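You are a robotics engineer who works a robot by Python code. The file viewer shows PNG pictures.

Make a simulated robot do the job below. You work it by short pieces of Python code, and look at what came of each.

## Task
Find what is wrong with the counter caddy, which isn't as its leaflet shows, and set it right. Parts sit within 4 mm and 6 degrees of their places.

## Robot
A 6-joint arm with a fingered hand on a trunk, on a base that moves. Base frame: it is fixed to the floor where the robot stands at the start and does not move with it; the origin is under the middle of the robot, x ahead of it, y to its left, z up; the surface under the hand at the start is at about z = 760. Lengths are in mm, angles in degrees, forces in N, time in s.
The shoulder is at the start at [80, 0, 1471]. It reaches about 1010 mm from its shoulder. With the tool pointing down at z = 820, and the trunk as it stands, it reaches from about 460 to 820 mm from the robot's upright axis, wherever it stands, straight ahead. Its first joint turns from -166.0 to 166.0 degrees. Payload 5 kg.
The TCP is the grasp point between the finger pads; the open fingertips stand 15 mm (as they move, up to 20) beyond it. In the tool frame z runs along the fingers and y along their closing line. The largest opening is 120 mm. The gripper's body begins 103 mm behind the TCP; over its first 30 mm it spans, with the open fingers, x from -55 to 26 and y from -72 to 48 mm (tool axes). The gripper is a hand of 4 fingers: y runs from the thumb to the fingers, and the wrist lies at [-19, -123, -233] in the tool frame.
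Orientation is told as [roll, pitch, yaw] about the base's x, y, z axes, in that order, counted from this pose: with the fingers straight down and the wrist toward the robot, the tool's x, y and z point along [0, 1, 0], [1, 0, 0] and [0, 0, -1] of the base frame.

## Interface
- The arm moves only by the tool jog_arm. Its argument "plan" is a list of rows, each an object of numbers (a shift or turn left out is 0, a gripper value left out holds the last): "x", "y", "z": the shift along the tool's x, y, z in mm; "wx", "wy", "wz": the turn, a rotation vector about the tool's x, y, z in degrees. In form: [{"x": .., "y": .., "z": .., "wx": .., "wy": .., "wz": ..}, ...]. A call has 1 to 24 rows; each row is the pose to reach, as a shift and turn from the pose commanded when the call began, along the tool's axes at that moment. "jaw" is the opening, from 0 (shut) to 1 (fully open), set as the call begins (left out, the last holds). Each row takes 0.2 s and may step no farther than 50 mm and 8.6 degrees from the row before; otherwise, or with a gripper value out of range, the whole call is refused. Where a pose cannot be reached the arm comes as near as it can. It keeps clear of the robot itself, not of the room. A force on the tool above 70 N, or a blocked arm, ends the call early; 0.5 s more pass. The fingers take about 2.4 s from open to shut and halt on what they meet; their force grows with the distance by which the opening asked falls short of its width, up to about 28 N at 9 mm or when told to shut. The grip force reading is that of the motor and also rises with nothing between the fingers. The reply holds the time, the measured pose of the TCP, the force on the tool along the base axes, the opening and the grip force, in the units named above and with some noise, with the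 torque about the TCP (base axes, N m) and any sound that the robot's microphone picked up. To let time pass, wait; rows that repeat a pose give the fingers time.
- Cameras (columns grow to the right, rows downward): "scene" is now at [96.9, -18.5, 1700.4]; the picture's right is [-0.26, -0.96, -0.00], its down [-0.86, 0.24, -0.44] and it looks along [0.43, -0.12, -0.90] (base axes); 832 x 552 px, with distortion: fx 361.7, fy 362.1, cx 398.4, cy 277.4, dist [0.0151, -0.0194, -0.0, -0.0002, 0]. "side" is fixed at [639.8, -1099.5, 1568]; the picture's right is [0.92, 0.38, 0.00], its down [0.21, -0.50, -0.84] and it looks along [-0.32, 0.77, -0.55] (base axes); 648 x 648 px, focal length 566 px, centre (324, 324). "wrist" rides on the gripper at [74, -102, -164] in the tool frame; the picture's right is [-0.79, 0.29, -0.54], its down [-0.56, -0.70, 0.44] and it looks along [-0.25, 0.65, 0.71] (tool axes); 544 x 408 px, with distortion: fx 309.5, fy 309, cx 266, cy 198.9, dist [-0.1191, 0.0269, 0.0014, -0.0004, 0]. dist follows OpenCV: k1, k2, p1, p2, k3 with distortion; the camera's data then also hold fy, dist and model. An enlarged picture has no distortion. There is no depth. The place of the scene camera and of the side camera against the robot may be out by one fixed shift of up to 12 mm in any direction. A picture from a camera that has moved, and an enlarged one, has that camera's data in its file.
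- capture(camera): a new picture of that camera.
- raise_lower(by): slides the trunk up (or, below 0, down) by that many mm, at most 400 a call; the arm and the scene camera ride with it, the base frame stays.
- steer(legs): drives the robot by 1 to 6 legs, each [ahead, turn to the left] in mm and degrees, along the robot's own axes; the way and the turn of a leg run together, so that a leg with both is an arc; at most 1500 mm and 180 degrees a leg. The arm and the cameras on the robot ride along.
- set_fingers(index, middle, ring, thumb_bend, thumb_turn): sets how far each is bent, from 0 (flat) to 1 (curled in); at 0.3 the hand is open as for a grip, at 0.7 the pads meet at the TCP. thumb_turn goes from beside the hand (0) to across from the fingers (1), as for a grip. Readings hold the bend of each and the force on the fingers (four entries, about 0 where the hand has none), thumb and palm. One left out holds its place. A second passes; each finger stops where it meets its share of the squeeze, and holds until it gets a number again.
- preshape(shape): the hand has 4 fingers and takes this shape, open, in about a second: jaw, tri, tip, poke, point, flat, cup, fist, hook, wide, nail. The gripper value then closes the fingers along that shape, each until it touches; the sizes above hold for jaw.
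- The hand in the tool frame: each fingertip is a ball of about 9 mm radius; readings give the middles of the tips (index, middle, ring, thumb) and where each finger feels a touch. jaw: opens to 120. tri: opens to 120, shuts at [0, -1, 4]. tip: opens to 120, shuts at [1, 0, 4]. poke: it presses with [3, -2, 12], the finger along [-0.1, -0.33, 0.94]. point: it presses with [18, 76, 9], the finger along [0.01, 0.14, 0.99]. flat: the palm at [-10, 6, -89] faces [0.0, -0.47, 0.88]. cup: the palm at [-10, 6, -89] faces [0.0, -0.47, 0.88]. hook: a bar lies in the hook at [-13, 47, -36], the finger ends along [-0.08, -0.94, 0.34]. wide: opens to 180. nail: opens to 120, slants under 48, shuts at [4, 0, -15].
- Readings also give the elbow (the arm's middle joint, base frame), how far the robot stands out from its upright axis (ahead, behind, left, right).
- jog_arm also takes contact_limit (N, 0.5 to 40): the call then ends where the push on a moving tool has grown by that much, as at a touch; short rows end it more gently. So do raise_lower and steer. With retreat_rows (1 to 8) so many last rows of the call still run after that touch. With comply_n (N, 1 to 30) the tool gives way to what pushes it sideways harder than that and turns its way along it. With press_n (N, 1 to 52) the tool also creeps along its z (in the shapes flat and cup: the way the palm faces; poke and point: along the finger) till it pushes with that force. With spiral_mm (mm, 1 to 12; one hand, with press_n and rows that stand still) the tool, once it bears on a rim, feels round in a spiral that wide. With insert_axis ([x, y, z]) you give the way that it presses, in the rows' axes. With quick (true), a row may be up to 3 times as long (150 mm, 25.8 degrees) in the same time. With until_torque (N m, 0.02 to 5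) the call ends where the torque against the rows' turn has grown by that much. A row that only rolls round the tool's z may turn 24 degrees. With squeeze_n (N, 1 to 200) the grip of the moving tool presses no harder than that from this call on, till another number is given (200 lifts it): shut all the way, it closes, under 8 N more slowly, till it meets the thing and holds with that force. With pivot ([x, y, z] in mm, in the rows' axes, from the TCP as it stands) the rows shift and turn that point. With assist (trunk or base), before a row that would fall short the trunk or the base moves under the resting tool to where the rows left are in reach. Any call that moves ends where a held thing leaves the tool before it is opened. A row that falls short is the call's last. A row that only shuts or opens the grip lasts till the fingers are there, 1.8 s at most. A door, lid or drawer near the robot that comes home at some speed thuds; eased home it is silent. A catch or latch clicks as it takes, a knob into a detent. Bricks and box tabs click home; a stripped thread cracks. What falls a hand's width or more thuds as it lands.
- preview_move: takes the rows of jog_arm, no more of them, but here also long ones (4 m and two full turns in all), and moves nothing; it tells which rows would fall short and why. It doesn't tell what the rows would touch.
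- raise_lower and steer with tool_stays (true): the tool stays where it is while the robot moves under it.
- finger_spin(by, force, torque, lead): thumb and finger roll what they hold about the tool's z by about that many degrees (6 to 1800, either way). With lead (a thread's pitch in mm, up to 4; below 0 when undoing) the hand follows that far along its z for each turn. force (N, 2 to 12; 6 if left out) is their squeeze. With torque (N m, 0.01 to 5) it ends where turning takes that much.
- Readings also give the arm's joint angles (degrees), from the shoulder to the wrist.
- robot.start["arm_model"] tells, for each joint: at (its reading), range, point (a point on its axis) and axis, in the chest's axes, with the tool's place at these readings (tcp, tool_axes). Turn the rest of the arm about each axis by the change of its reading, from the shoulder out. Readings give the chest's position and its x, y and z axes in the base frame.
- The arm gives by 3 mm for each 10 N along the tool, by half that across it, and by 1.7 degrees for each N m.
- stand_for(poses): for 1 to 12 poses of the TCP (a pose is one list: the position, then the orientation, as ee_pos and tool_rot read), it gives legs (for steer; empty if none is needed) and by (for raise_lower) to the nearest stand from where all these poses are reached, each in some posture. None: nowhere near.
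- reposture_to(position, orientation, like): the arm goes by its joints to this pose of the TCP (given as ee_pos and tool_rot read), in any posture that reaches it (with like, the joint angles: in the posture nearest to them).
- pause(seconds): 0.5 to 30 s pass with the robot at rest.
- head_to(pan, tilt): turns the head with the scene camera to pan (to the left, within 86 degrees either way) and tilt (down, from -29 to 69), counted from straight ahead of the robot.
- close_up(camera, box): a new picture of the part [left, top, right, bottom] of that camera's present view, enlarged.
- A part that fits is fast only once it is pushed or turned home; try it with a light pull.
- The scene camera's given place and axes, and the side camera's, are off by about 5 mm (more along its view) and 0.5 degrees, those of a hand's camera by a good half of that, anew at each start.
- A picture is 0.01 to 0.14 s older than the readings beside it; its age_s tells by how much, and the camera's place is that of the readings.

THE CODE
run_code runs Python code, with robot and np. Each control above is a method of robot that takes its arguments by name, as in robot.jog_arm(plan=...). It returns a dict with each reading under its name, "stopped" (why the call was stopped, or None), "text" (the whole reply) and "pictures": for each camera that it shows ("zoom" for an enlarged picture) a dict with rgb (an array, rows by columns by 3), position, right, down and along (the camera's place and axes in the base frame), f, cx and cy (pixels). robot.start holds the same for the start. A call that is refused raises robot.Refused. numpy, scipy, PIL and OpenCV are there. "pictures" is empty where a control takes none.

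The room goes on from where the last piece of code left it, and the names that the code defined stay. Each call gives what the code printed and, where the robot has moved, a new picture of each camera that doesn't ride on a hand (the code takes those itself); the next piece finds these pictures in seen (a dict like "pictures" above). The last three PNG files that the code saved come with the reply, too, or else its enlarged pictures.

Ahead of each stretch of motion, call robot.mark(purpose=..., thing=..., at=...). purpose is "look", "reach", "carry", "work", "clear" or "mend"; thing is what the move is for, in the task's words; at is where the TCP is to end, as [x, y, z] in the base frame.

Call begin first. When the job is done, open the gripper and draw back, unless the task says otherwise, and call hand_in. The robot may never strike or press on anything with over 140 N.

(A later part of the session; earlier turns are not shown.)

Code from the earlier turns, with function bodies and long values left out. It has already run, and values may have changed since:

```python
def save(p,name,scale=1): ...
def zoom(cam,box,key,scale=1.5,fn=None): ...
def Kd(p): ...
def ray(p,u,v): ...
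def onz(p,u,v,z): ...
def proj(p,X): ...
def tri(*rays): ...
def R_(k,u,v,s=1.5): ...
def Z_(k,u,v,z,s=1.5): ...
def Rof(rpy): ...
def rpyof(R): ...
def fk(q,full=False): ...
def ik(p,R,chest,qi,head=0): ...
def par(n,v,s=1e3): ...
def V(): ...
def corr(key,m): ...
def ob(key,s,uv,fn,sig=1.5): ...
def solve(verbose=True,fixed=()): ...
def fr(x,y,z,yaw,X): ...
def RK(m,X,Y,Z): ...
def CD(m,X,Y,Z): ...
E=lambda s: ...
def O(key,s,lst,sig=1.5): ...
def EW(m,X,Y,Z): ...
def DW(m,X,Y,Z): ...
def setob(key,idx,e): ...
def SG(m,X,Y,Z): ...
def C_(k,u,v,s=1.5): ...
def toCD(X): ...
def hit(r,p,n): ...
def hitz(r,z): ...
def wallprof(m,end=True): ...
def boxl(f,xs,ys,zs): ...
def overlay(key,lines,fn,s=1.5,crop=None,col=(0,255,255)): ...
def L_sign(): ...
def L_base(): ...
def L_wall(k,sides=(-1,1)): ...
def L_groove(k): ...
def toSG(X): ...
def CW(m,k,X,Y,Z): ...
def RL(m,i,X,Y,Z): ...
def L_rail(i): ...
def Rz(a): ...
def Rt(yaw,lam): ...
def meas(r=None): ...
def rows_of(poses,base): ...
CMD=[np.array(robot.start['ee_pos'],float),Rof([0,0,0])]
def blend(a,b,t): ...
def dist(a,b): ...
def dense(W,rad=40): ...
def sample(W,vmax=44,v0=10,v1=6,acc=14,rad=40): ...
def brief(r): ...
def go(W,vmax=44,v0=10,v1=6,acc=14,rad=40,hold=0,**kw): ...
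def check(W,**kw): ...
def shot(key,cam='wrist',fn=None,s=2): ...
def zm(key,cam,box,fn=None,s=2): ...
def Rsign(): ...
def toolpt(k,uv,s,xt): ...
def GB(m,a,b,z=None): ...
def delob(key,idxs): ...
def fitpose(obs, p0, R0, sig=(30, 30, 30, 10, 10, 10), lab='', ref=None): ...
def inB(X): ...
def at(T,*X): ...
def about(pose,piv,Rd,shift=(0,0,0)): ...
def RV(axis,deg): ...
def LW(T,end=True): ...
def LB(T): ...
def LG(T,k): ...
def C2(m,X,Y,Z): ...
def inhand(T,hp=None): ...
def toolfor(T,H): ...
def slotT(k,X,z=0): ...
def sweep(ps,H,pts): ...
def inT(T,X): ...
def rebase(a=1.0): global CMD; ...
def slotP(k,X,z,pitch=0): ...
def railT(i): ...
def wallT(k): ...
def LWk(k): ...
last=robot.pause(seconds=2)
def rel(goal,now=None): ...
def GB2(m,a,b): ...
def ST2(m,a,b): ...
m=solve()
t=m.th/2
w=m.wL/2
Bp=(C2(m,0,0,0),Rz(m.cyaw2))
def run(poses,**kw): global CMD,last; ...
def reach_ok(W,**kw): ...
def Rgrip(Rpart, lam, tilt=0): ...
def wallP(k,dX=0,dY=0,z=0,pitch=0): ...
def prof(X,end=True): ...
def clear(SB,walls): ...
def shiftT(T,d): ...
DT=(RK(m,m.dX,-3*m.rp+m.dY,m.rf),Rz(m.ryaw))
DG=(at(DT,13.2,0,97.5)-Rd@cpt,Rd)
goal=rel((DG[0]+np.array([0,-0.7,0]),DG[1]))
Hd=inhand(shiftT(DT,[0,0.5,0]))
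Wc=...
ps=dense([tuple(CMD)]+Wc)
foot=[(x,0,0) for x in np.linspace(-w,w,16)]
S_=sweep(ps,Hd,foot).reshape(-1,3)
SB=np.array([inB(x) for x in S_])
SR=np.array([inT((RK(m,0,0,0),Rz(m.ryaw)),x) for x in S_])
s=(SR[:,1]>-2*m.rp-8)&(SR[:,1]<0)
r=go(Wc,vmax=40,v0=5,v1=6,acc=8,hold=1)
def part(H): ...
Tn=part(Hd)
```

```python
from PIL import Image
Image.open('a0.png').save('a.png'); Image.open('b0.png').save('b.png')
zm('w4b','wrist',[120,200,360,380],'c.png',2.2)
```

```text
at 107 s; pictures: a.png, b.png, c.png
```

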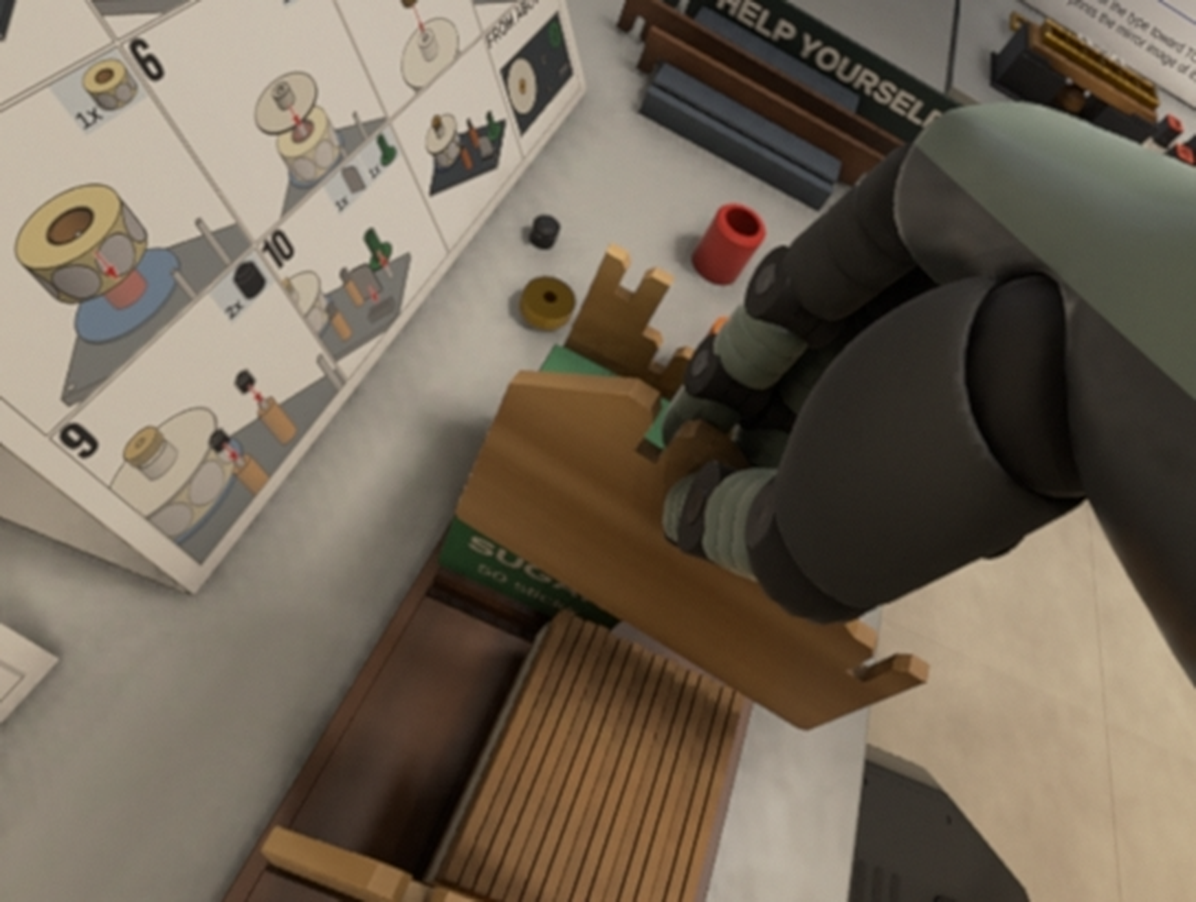

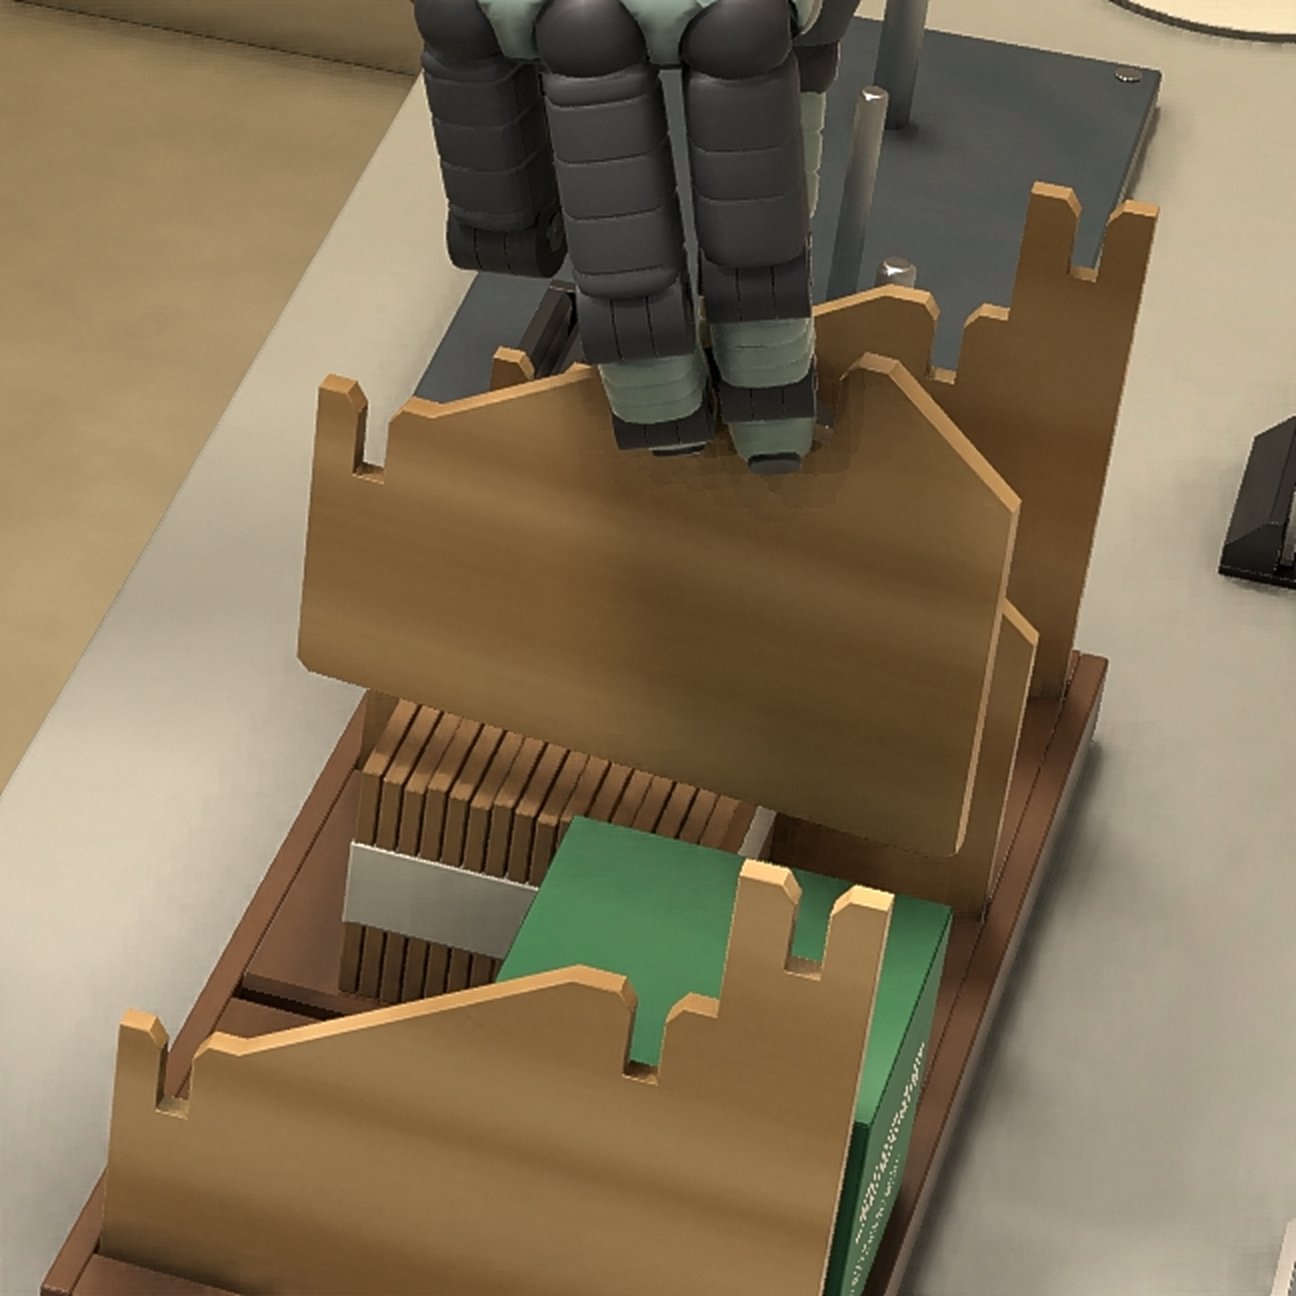

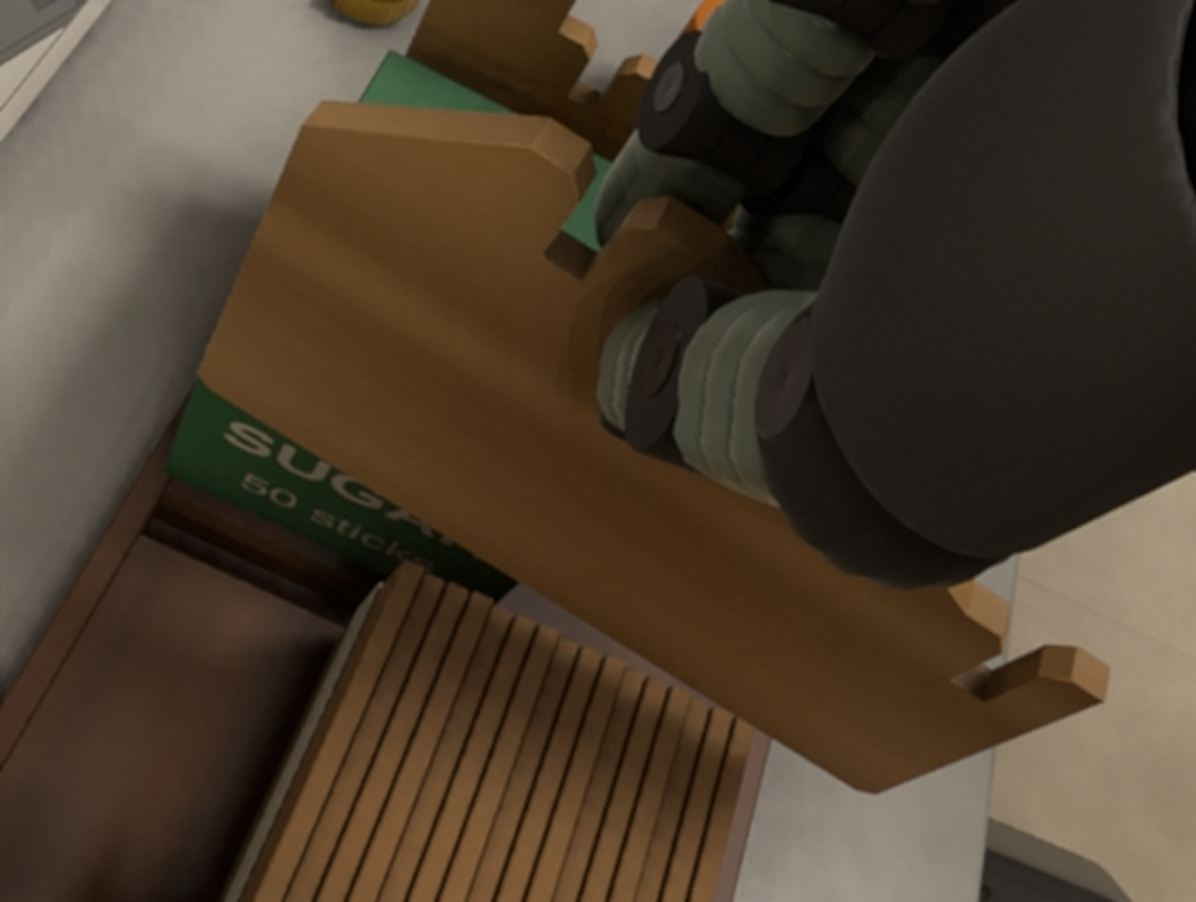

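```python
a=m.nw/2
obs=[('s4',2,(319,388),(-w,-t,m.h1)),('s4',2,(352,477),(m.n1-a,-t,m.h1-m.nd)),('s4',2,(383,483),(m.n1+a,-t,m.h1-m.nd)),('s4',2,(436,418),(m.xs,-t,m.h1),3),
('s4',2,(888,375),(m.xt,-t,m.h2)),('s4',2,(1012,513),(w,-t,m.hb)),('s4',2,(297,657),(-w,-t,3)),('s4',2,(309,672),(-w+3,-t,0)),('s4',2,(943,856),(w-3,-t,0),3),
('w4b',2.2,(302,126),(w,t,m.hb),4),('w4b',2.2,(531,149),(m.xt,t,m.h2),4),('w4b',2.2,(544,256),(m.n2+a,t,m.h2-m.nd),4),('w4b',2.2,(582,279),(m.n2-a,t,m.h2-m.nd),4),
('w4b',2.2,(198,372),(w,t,3),4),('w4b',2.2,(857,789),(-w+3,t,0),4),('w4b',2.2,(877,793),(-w,t,3),4),('w4b',2.2,(1103,701),(-w,t,m.h1),4),('w4b',2.2,(951,681),(m.n1+a,t,m.h1-m.nd),4),('w4b',2.2,(985,701),(m.n1-a,t,m.h1-m.nd),4)]
Tf=fitpose(obs,Tn[0],Tn[1],ref=Bp[1],lab='both')
Ts=fitpose([o for o in obs if o[0]=='s4'],Tf[0],Tf[1],ref=Bp[1],lab='side',sig=(3,3,3,3,3,3))
Tw=fitpose([o for o in obs if o[0]!='s4'],Tf[0],Tf[1],ref=Bp[1],lab='wrist',sig=(3,3,3,3,3,3))
for T in (Tn,Tf,Ts,Tw): print([ (inB(at(T,x,0,z))-np.array([0,-0.5*m.sp,0])).round(1).tolist() for x,z in [(-w,0),(w,0),(13,96)]])
Hd2=inhand(Tf); print(Hd2[0],Hd[0])
print('tool at seat',toolfor(wallP(2,0,0,0),Hd2)[0],rpyof(toolfor(wallP(2,0,0,0),Hd2)[1]))
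```

```text
both p [504.6 -68.8 867.3] rot xyz [2.49, -0.75, -6.43] sd [0.18, 0.38, 0.19, 0.29, 0.12, 0.19] res [1.0, 0.6, 0.9, 1.8, 1.0, 0.8, 1.9, 2.0, 0.6, 0.9, 0.4, 0.8, 0.8, 0.7, 1.4, 1.1, 1.7, 2.1, 2.0]
side p [504.7 -69.1 866.8] rot xyz [1.77, -0.77, -6.46] sd [0.44, 2.11, 1.37, 0.47, 0.18, 0.36] res [0.4, 0.6, 1.1, 1.4, 1.4, 0.4, 0.7, 0.7, 0.7]
wrist p [504.5 -67.9 869.1] rot xyz [2.56, -0.68, -6.34] sd [0.46, 0.51, 0.89, 0.38, 0.27, 0.26] res [0.6, 0.7, 0.3, 0.7, 0.3, 0.1, 0.4, 0.2, 0.6, 0.4]
[[-73.2, -0.5, 105.7], [76.2, -0.9, 106.2], [14.2, -0.4, 202.0]]
[[-72.1, 13.7, 104.6], [76.4, -3.0, 106.4], [13.5, -0.2, 201.6]]
[[-71.9, 13.5, 104.1], [76.5, -3.4, 105.9], [13.7, 0.7, 201.1]]
[[-72.3, 14.4, 106.6], [76.2, -2.0, 108.1], [13.4, 0.6, 203.4]]
[-28.3 -10.9  96.4] [-28.8  -4.8  96.1]
tool at seat [515.4 -76.  871.9] [  9.   -4.6 -86.2]
at 107 s; pictures: none, as the robot has not moved
```

```python
Hd=Hd2
g1=rel(toolfor(wallP(2,0.8,0,90),Hd))
g2=rel(toolfor(wallP(2,0.8,0,0),Hd))
print(reach_ok([g1,g2]))
r=go([g1],vmax=14,v0=8,v1=6,acc=6,hold=1)
def lookD(n):
    global Tn
    Tn=part(Hd)
    zm('w%d'%n,'wrist',[120,200,360,380],'a0.png',2.2)
    zm('s%d'%n,'side',[390,275,520,405],'b0.png',2)
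    zm('c%d'%n,'scene',[330,230,430,296],'c0.png',2)
    overlay('w%d'%n,[[at(Tn,x,t,z) for x,z in wallprof(m,False)]]+LG(Bp,2),'a.png',2.2)
    overlay('s%d'%n,[[at(Tn,x,-t,z) for x,z in wallprof(m,False)]]+LG(Bp,2)+LWk(3),'b.png',2)
    overlay('c%d'%n,[[at(Tn,x,y,z) for x,z in wallprof(m,False)] for y in (t,-t)]+LG(Bp,2),'c.png',2)
    print([ (inB(at(Tn,x,0,z))-np.array([0,-0.5*m.sp,0])).round(1).tolist() for x,z in [(-w,0),(w,0),(13,96)]],last['fingertips'])
lookD(5)
```

```text
6 rows: every row is in reach
True
t 107.6 stop None p [516.3 -76.2 961.5] err [ 1.3 -0.6 -1.3] [0.16, -0.31, -0.2] F [0.3, 0.1, -1.9] M [0.03, -0.02, -0.01] open 1.8 grip 23.6 ff [11.0, 12.4, 0.0, 0.1, 23.4, 0.0] chest [0.2, 0.2, 1471.0] {}
[[-73.6, 0.5, 99.4], [75.8, 0.4, 99.6], [14.0, -0.1, 195.5]] [[10.6, 7.2, 3.6], [-12.8, 5.1, 3.6], [-33.1, -5.2, -77.9], [0.3, -11.1, 2.6]]
at 108 s; pictures: scene, side, a.png, b.png, c.png
```

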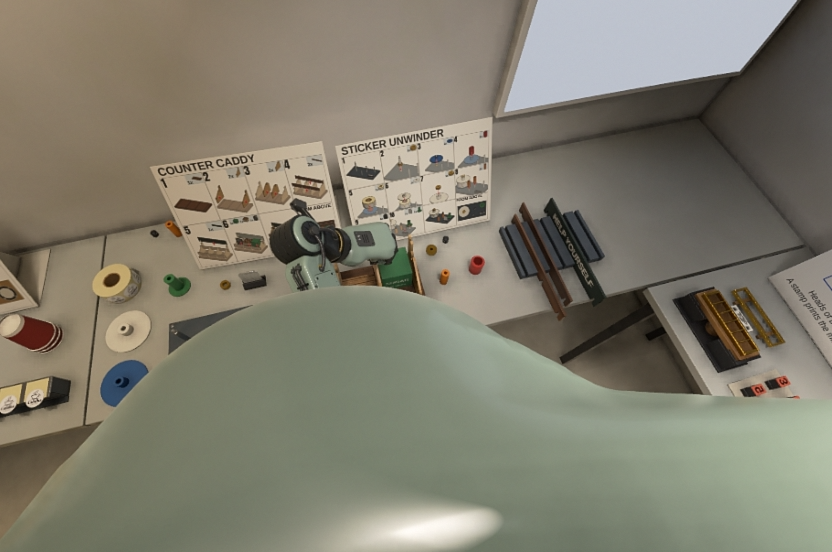

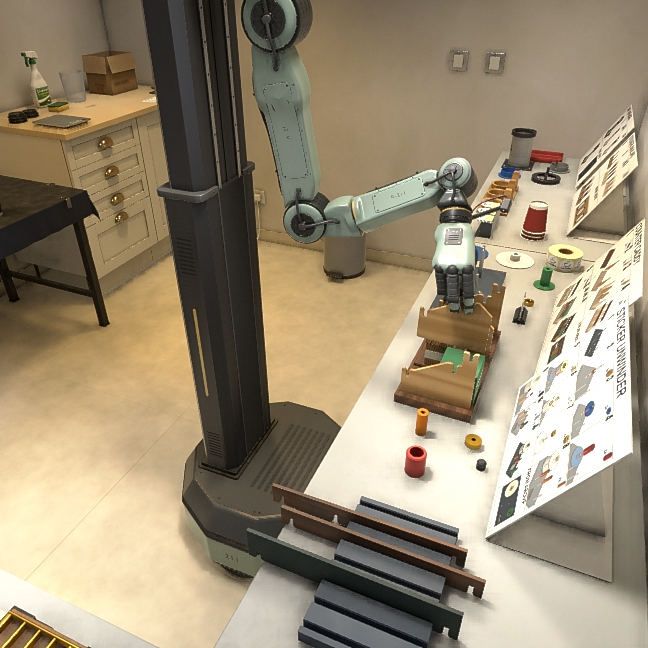

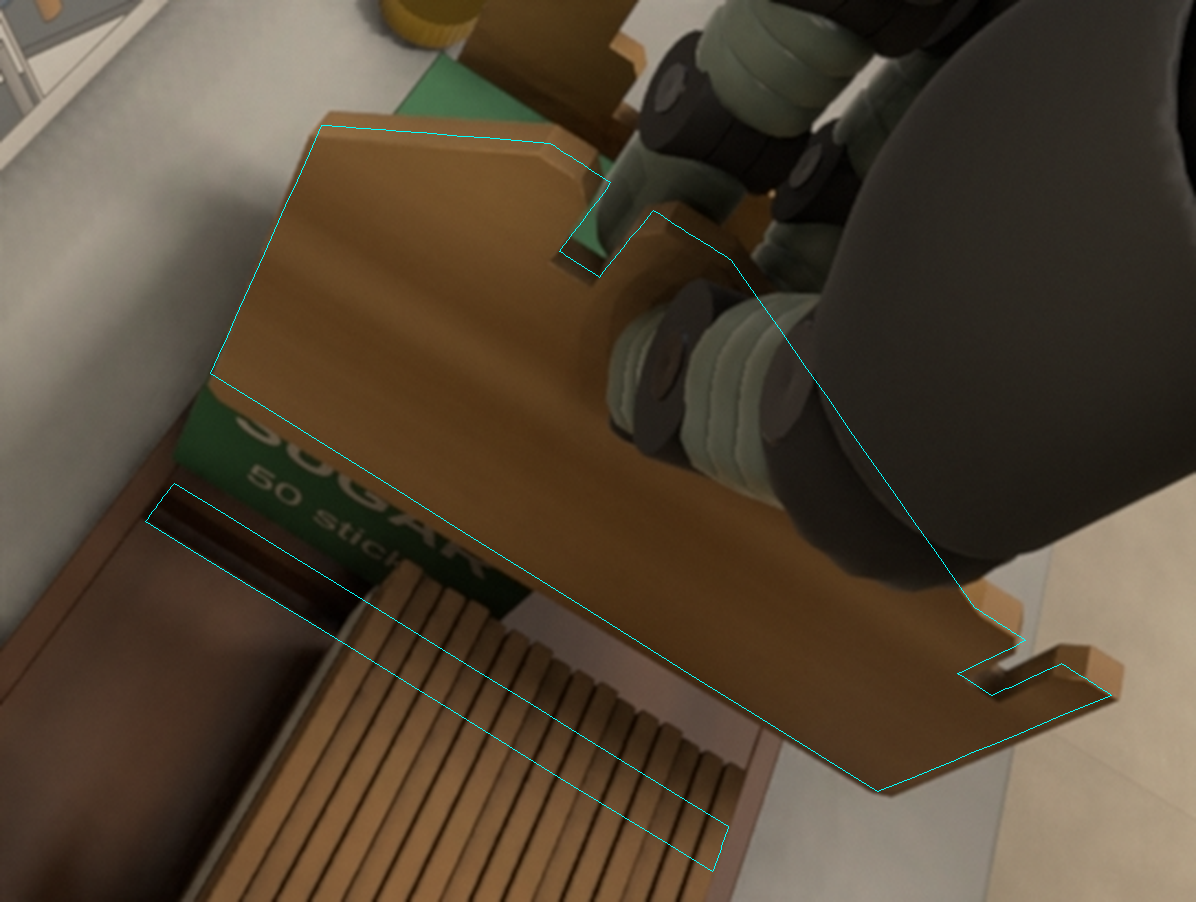

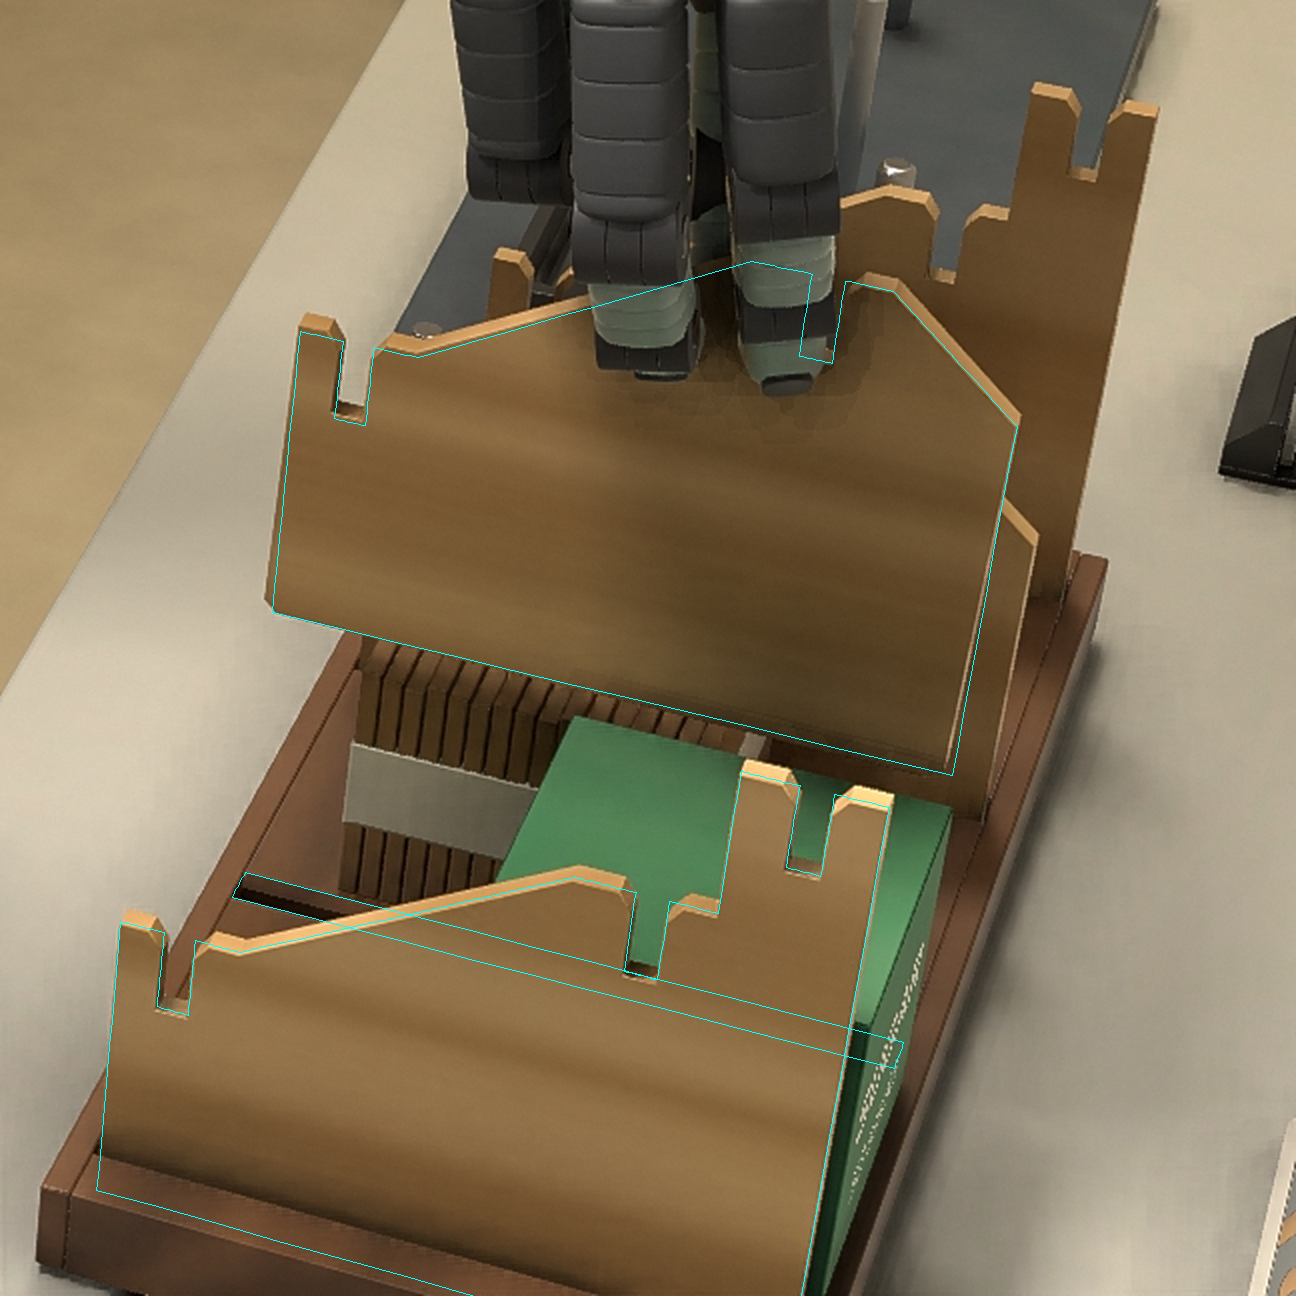

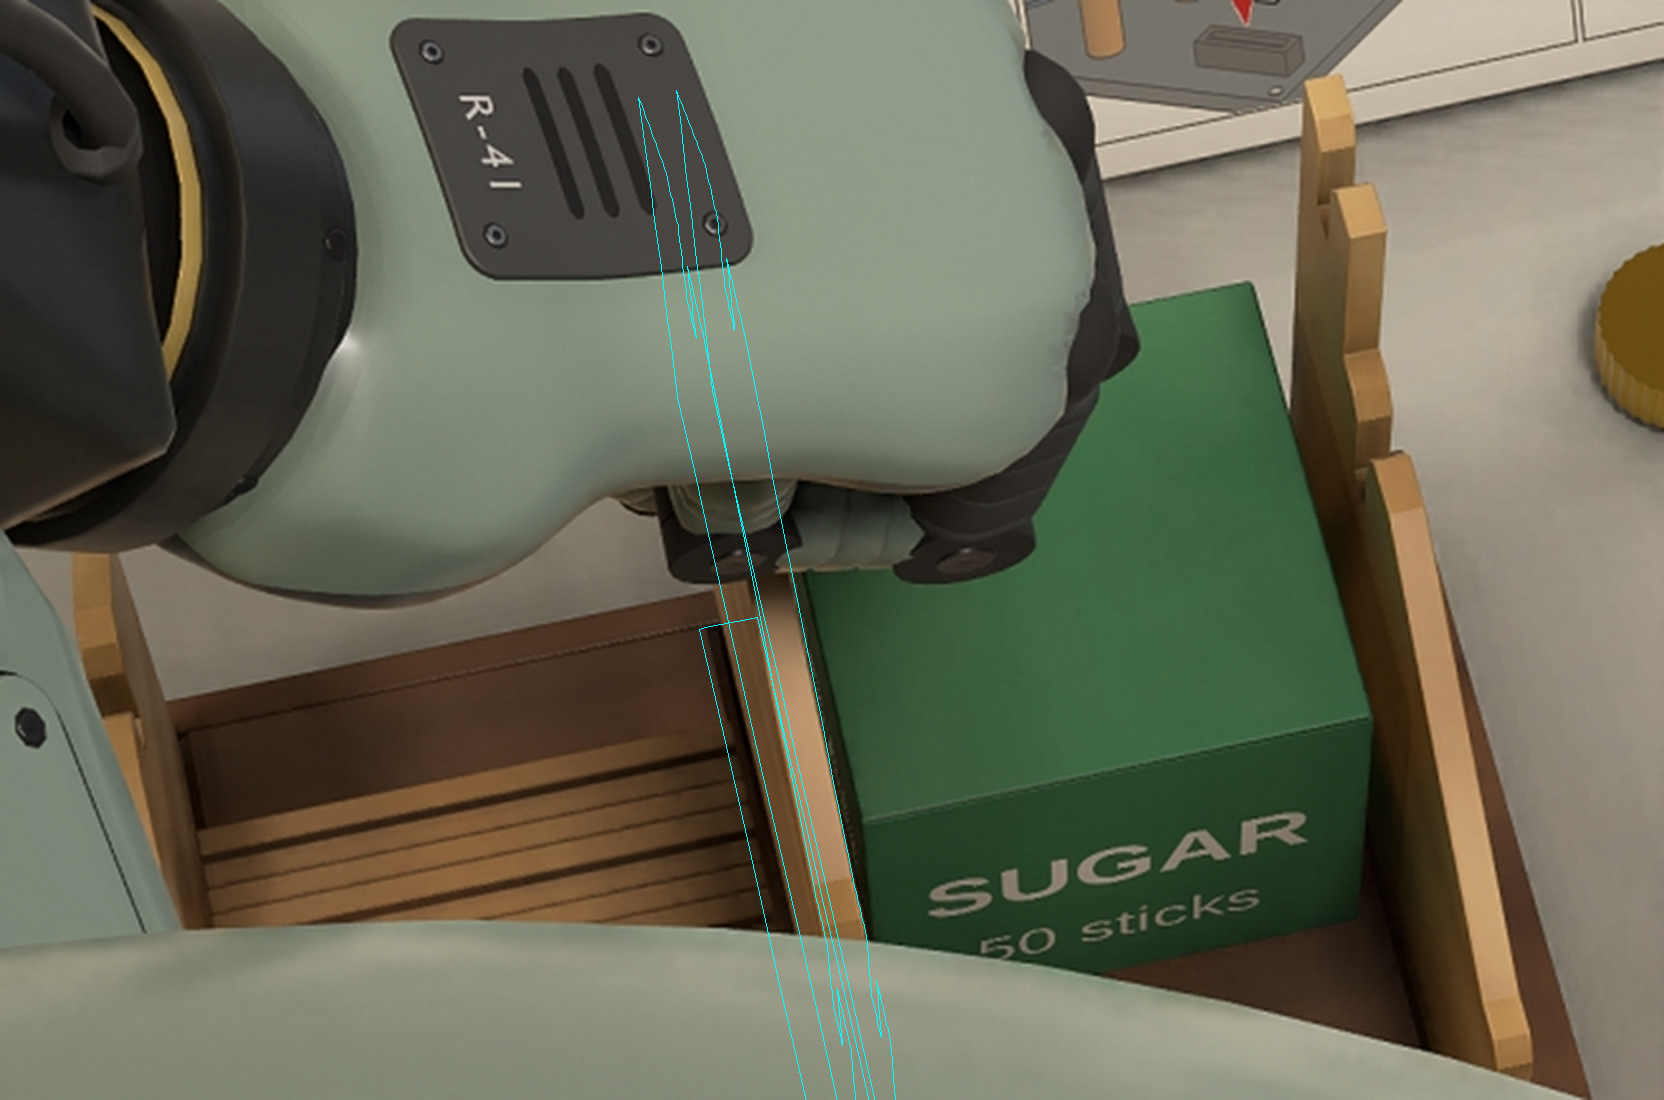

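```python
def fitD(n,S,Wp,sig=(3,3,3,3,3,3)):
    SP=dict(A=(-w,-t,m.h1),B=(m.n1-a,-t,m.h1-m.nd),C=(m.n1+a,-t,m.h1-m.nd),D=(m.xs,-t,m.h1),E=(m.xt,-t,m.h2),F=(w,-t,m.hb),G=(-w,-t,3),H=(-w+3,-t,0),I=(m.n2+a,-t,m.h2-m.nd))
    WP=dict(F=(w,t,m.hb),E=(m.xt,t,m.h2),I=(m.n2+a,t,m.h2-m.nd),J=(m.n2-a,t,m.h2-m.nd),K=(w,t,3),H=(-w+3,t,0),G=(-w,t,3),A=(-w,t,m.h1),C=(m.n1+a,t,m.h1-m.nd),B=(m.n1-a,t,m.h1-m.nd))
    obs=[('s%d'%n,2,uv,SP[k]) for k,uv in S.items()]+[('w%d'%n,2.2,uv,WP[k],4) for k,uv in Wp.items()]
    Tf=fitpose(obs,Tn[0],Tn[1],ref=Bp[1],lab='both',sig=sig)
    print([ (inB(at(Tf,x,0,z))-np.array([0,-0.5*m.sp,0])).round(1).tolist() for x,z in [(-w,0),(w,0),(13,96)]])
    return Tf
Tf=fitD(5,dict(A=(298,329),B=(333,417),C=(364,422),D=(416,355),E=(892,291),F=(1012,427),G=(264,600),H=(275,613)),
  dict(F=(311,136),E=(539,156),I=(552,261),J=(590,284),K=(206,385),H=(873,793),G=(892,797),A=(1117,700),C=(966,681),B=(999,701)))
Hd=inhand(Tf)
g1=rel(toolfor(wallP(2,0.8,0,78),Hd)); g2=rel(toolfor(wallP(2,0.8,0,17),Hd))
print(g2[0]-CMD[0])
r=go([g1+(8,),g2],vmax=14,v0=6,v1=4,acc=4,contact_limit=3)
lookD(6)
```

```text
both p [501.8 -72.3 860.7] rot xyz [0.47, 0.65, 0.64] sd [0.2, 0.44, 0.19, 0.33, 0.13, 0.21] res [0.1, 0.9, 1.1, 0.4, 0.9, 1.7, 1.9, 2.0, 1.8, 0.9, 1.2, 1.9, 1.7, 0.7, 0.7, 0.3, 0.9, 0.5]
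[[-75.3, 0.9, 99.8], [74.1, 2.6, 98.0], [13.6, 1.2, 194.7]]
[  0.1  -1.1 -71.8]
t 110.9 stop None p [516.5 -76.6 888.6] err [ 1.4  0.1 -2.4] [-0.16, -0.1, -0.03] F [0.0, -0.2, -2.0] M [0.0, 0.01, 0.01] open 1.7 grip 23.8 ff [10.0, 12.5, 0.1, 0.0, 22.3, 0.0] chest [0.2, 0.1, 1471.0] {}
[[-74.2, -0.1, 26.1], [75.2, 0.3, 25.6], [13.8, 0.7, 121.8]] [[10.6, 7.2, 3.6], [-12.8, 5.1, 3.6], [-33.1, -5.2, -77.9], [-1.4, -13.2, 2.9]]
at 111 s; pictures: scene, side, a.png, b.png, c.png
```

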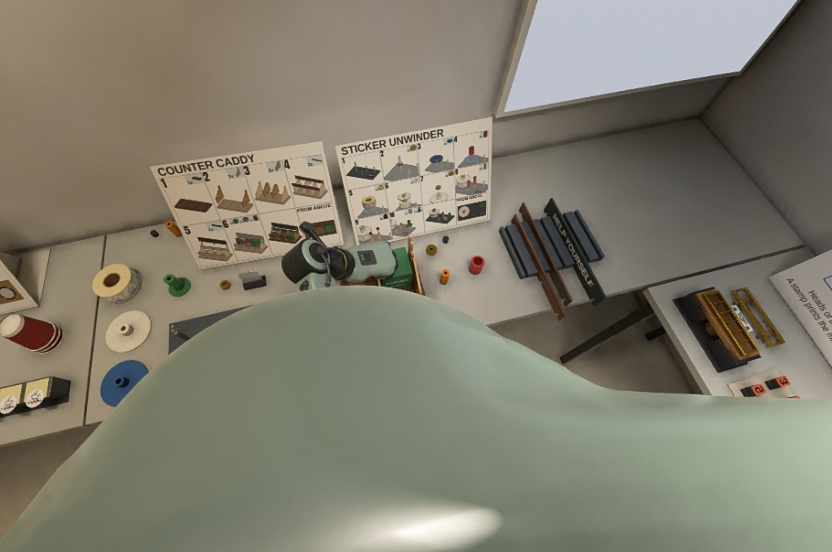

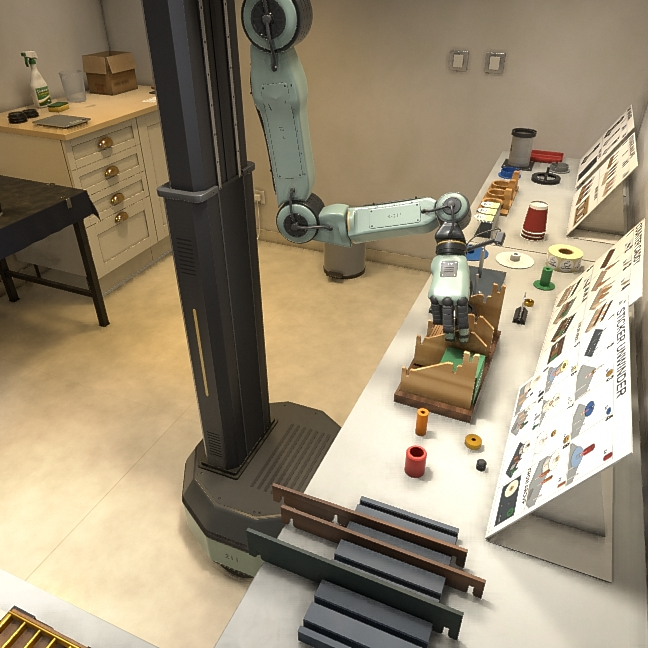

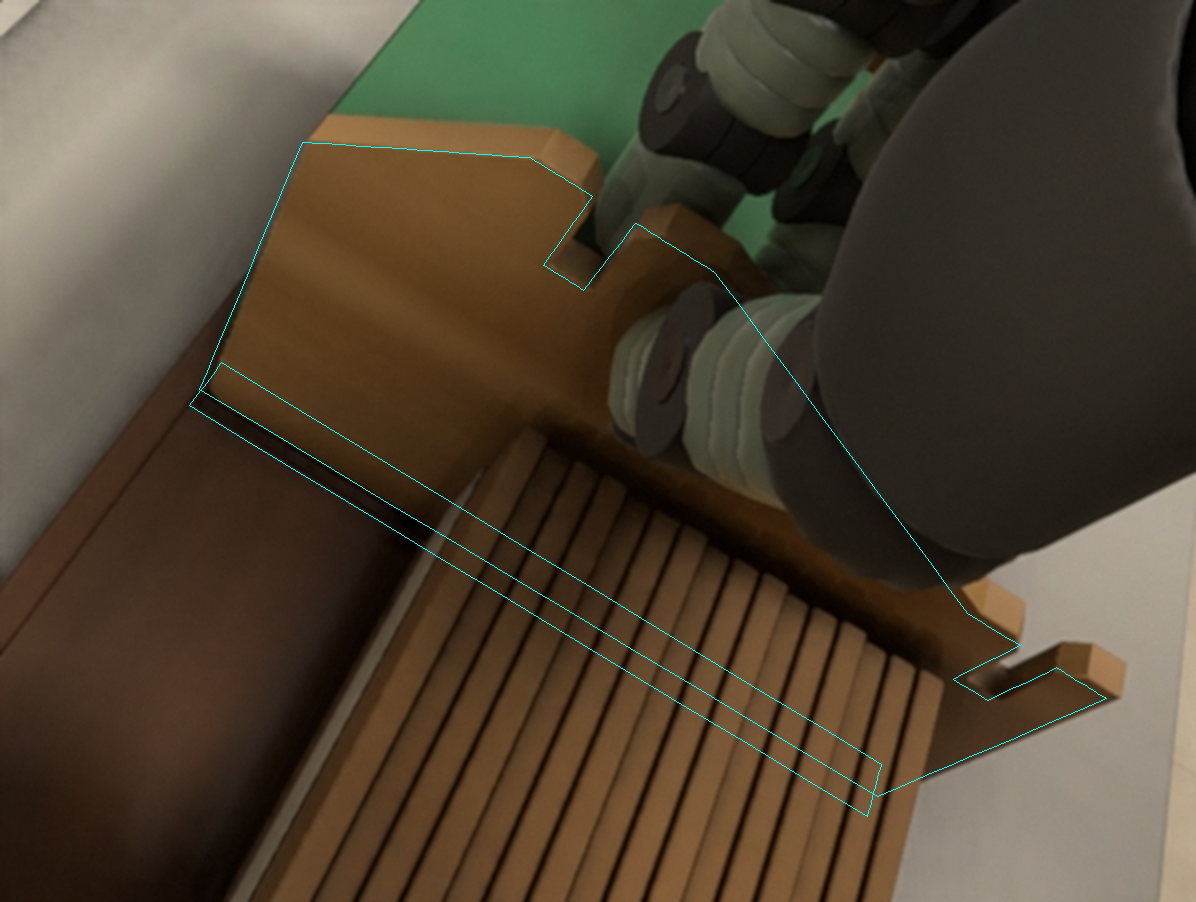

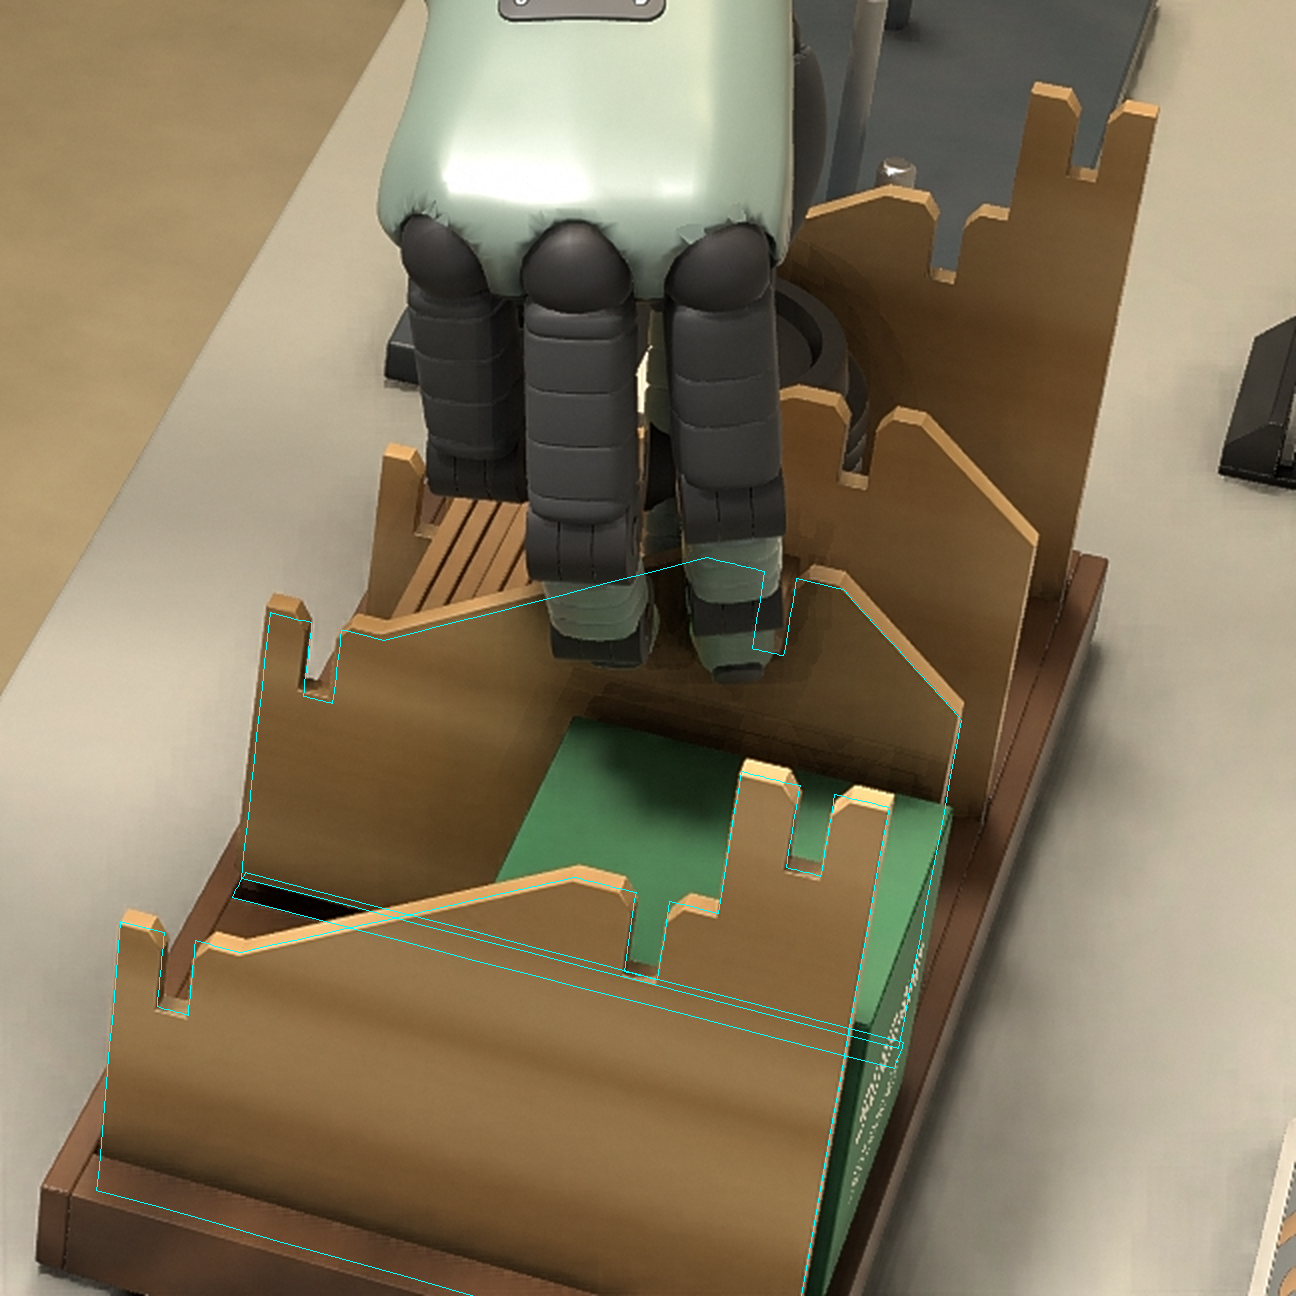

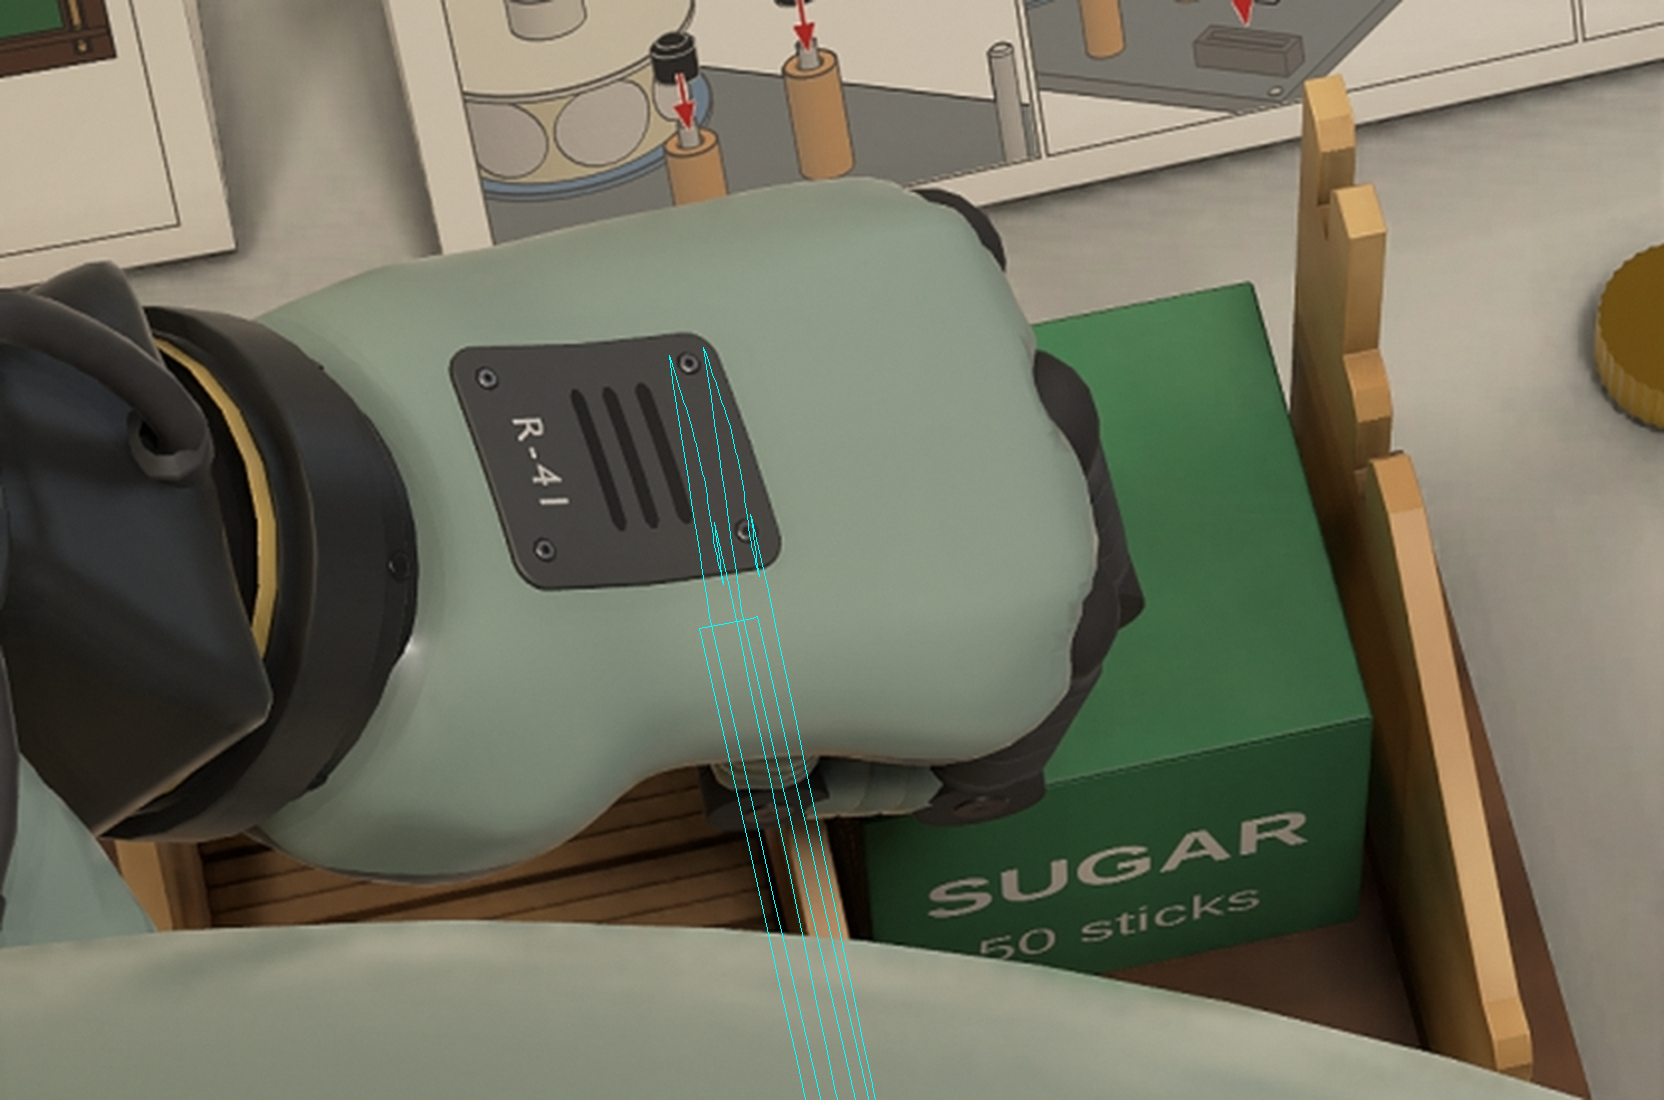

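```python
Tf=fitD(6,dict(A=(268,610),B=(301,694),C=(332,700),D=(383,636),E=(842,585),F=(956,714),G=(239,868)),
  dict(F=(308,141),E=(538,157),I=(552,262),J=(590,286),K=(206,387),A=(1118,698),C=(966,680),B=(1000,700)))
def move_part(Tf,Tg):
    dR=Tg[1]@Tf[1].T
    return Tg[0]+dR@(CMD[0]-Tf[0]), dR@CMD[1]
g1=move_part(Tf,wallP(2,0.5,0,13.5)); g2=move_part(Tf,wallP(2,0.5,0,3.0))
print(g1[0]-CMD[0],g2[0]-CMD[0])
```

```text
both p [502.1 -74.  788.7] rot xyz [-0.23, 0.17, 0.43] sd [0.23, 0.55, 0.2, 0.39, 0.15, 0.21] res [0.5, 0.7, 1.1, 0.9, 0.9, 1.7, 1.8, 0.1, 0.2, 0.7, 0.8, 0.9, 0.8, 1.5, 1.3]
[[-74.9, -0.5, 27.1], [74.6, 0.6, 26.7], [13.1, 0.5, 122.8]]
[ 0.3 -0.6 -3.4] [  0.3  -0.6 -13.9]
at 111 s; pictures: none, as the robot has not moved
```

```python
g1=move_part(Tf,wallP(2,0.6,0,13.5)); g2=move_part(Tf,wallP(2,0.6,0,3.0))
ps=[g1]+[blend(g1,g2,u) for u in (0.2,0.4,0.6,0.8,1.0)]
r=run(ps,contact_limit=4)
print(r['text'])
lookD(7)
overlay('s7',LWk(2)+LG(Bp,2)+LWk(3)+LWk(1),'b.png',2)
```

```text
t 112.6 stop stopped in row 6: the force on the tool changed by as much as was asked; the commanded pose now lies on the row's line, as far along as the tool got p [516.9 -76.4 882.3] err [0. 0. 0.] [0.0, 0.0, 0.0] F [1.3, -0.7, 0.9] M [-0.01, -0.03, 0.02] open 2.6 grip 24.3 ff [9.8, 13.6, 0.1, 0.1, 23.5, 0.0] chest [0.1, 0.1, 1471.0] {}
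time: 112.6
ee_pos: [516.9, -76.4, 882.3]
tool_rot: [9.7, -4.5, -87.2]
wrist_force: [1.3, -0.7, 0.9]
moment: [-0.01, -0.03, 0.02]
opening: 2.6
grasp_force: 24.3
shape: tri
bend: [0.7, 0.71, 1.0, 0.67, 1.0]
finger forces: [9.8, 13.6, 0.1, 0.1, 23.5, 0.0]
fingertips: [[10.8, 6.9, 4.3], [-12.8, 5.1, 3.6], [-33.1, -5.2, -77.9], [-1.4, -13.2, 2.9]]
touch: [[10.9, 1.3, 4.4], [-13.6, -0.8, 3.3], -, [-2.1, -5.7, 2.8]]
joint angles: [-9.3, -0.2, 0.0, 102.4, -42.6, -95.8, 92.5]
elbow: [116.6, 5.7, 1065.8]
joints allow a turn about the tool's z of: [30.0, -190.0]
trunk travel left (down, up): [-750.0, 90.0]
robot x, y, heading: [-4.5, 0.4, 0.3]
stands out: [571.0, 296.0, 338.0, 338.0]
chest position: [0.1, 0.1, 1471.0]
chest axes: [[1.0, 0.0, -0.0001], [0.0, 1.0, 0.0], [0.0001, 0.0, 1.0]]
head pan, tilt: [-15.4, 63.6]
stopped in row 6: the force on the tool changed by as much as was asked; the commanded pose now lies on the row's line, as far along as the tool got
[[-73.5, 1.8, 19.6], [75.9, 1.2, 19.5], [14.3, 1.0, 115.5]] [[10.8, 6.9, 4.3], [-12.8, 5.1, 3.6], [-33.1, -5.2, -77.9], [-1.4, -13.2, 2.9]]
at 113 s; pictures: scene, side, a.png, c.png, b.png
```

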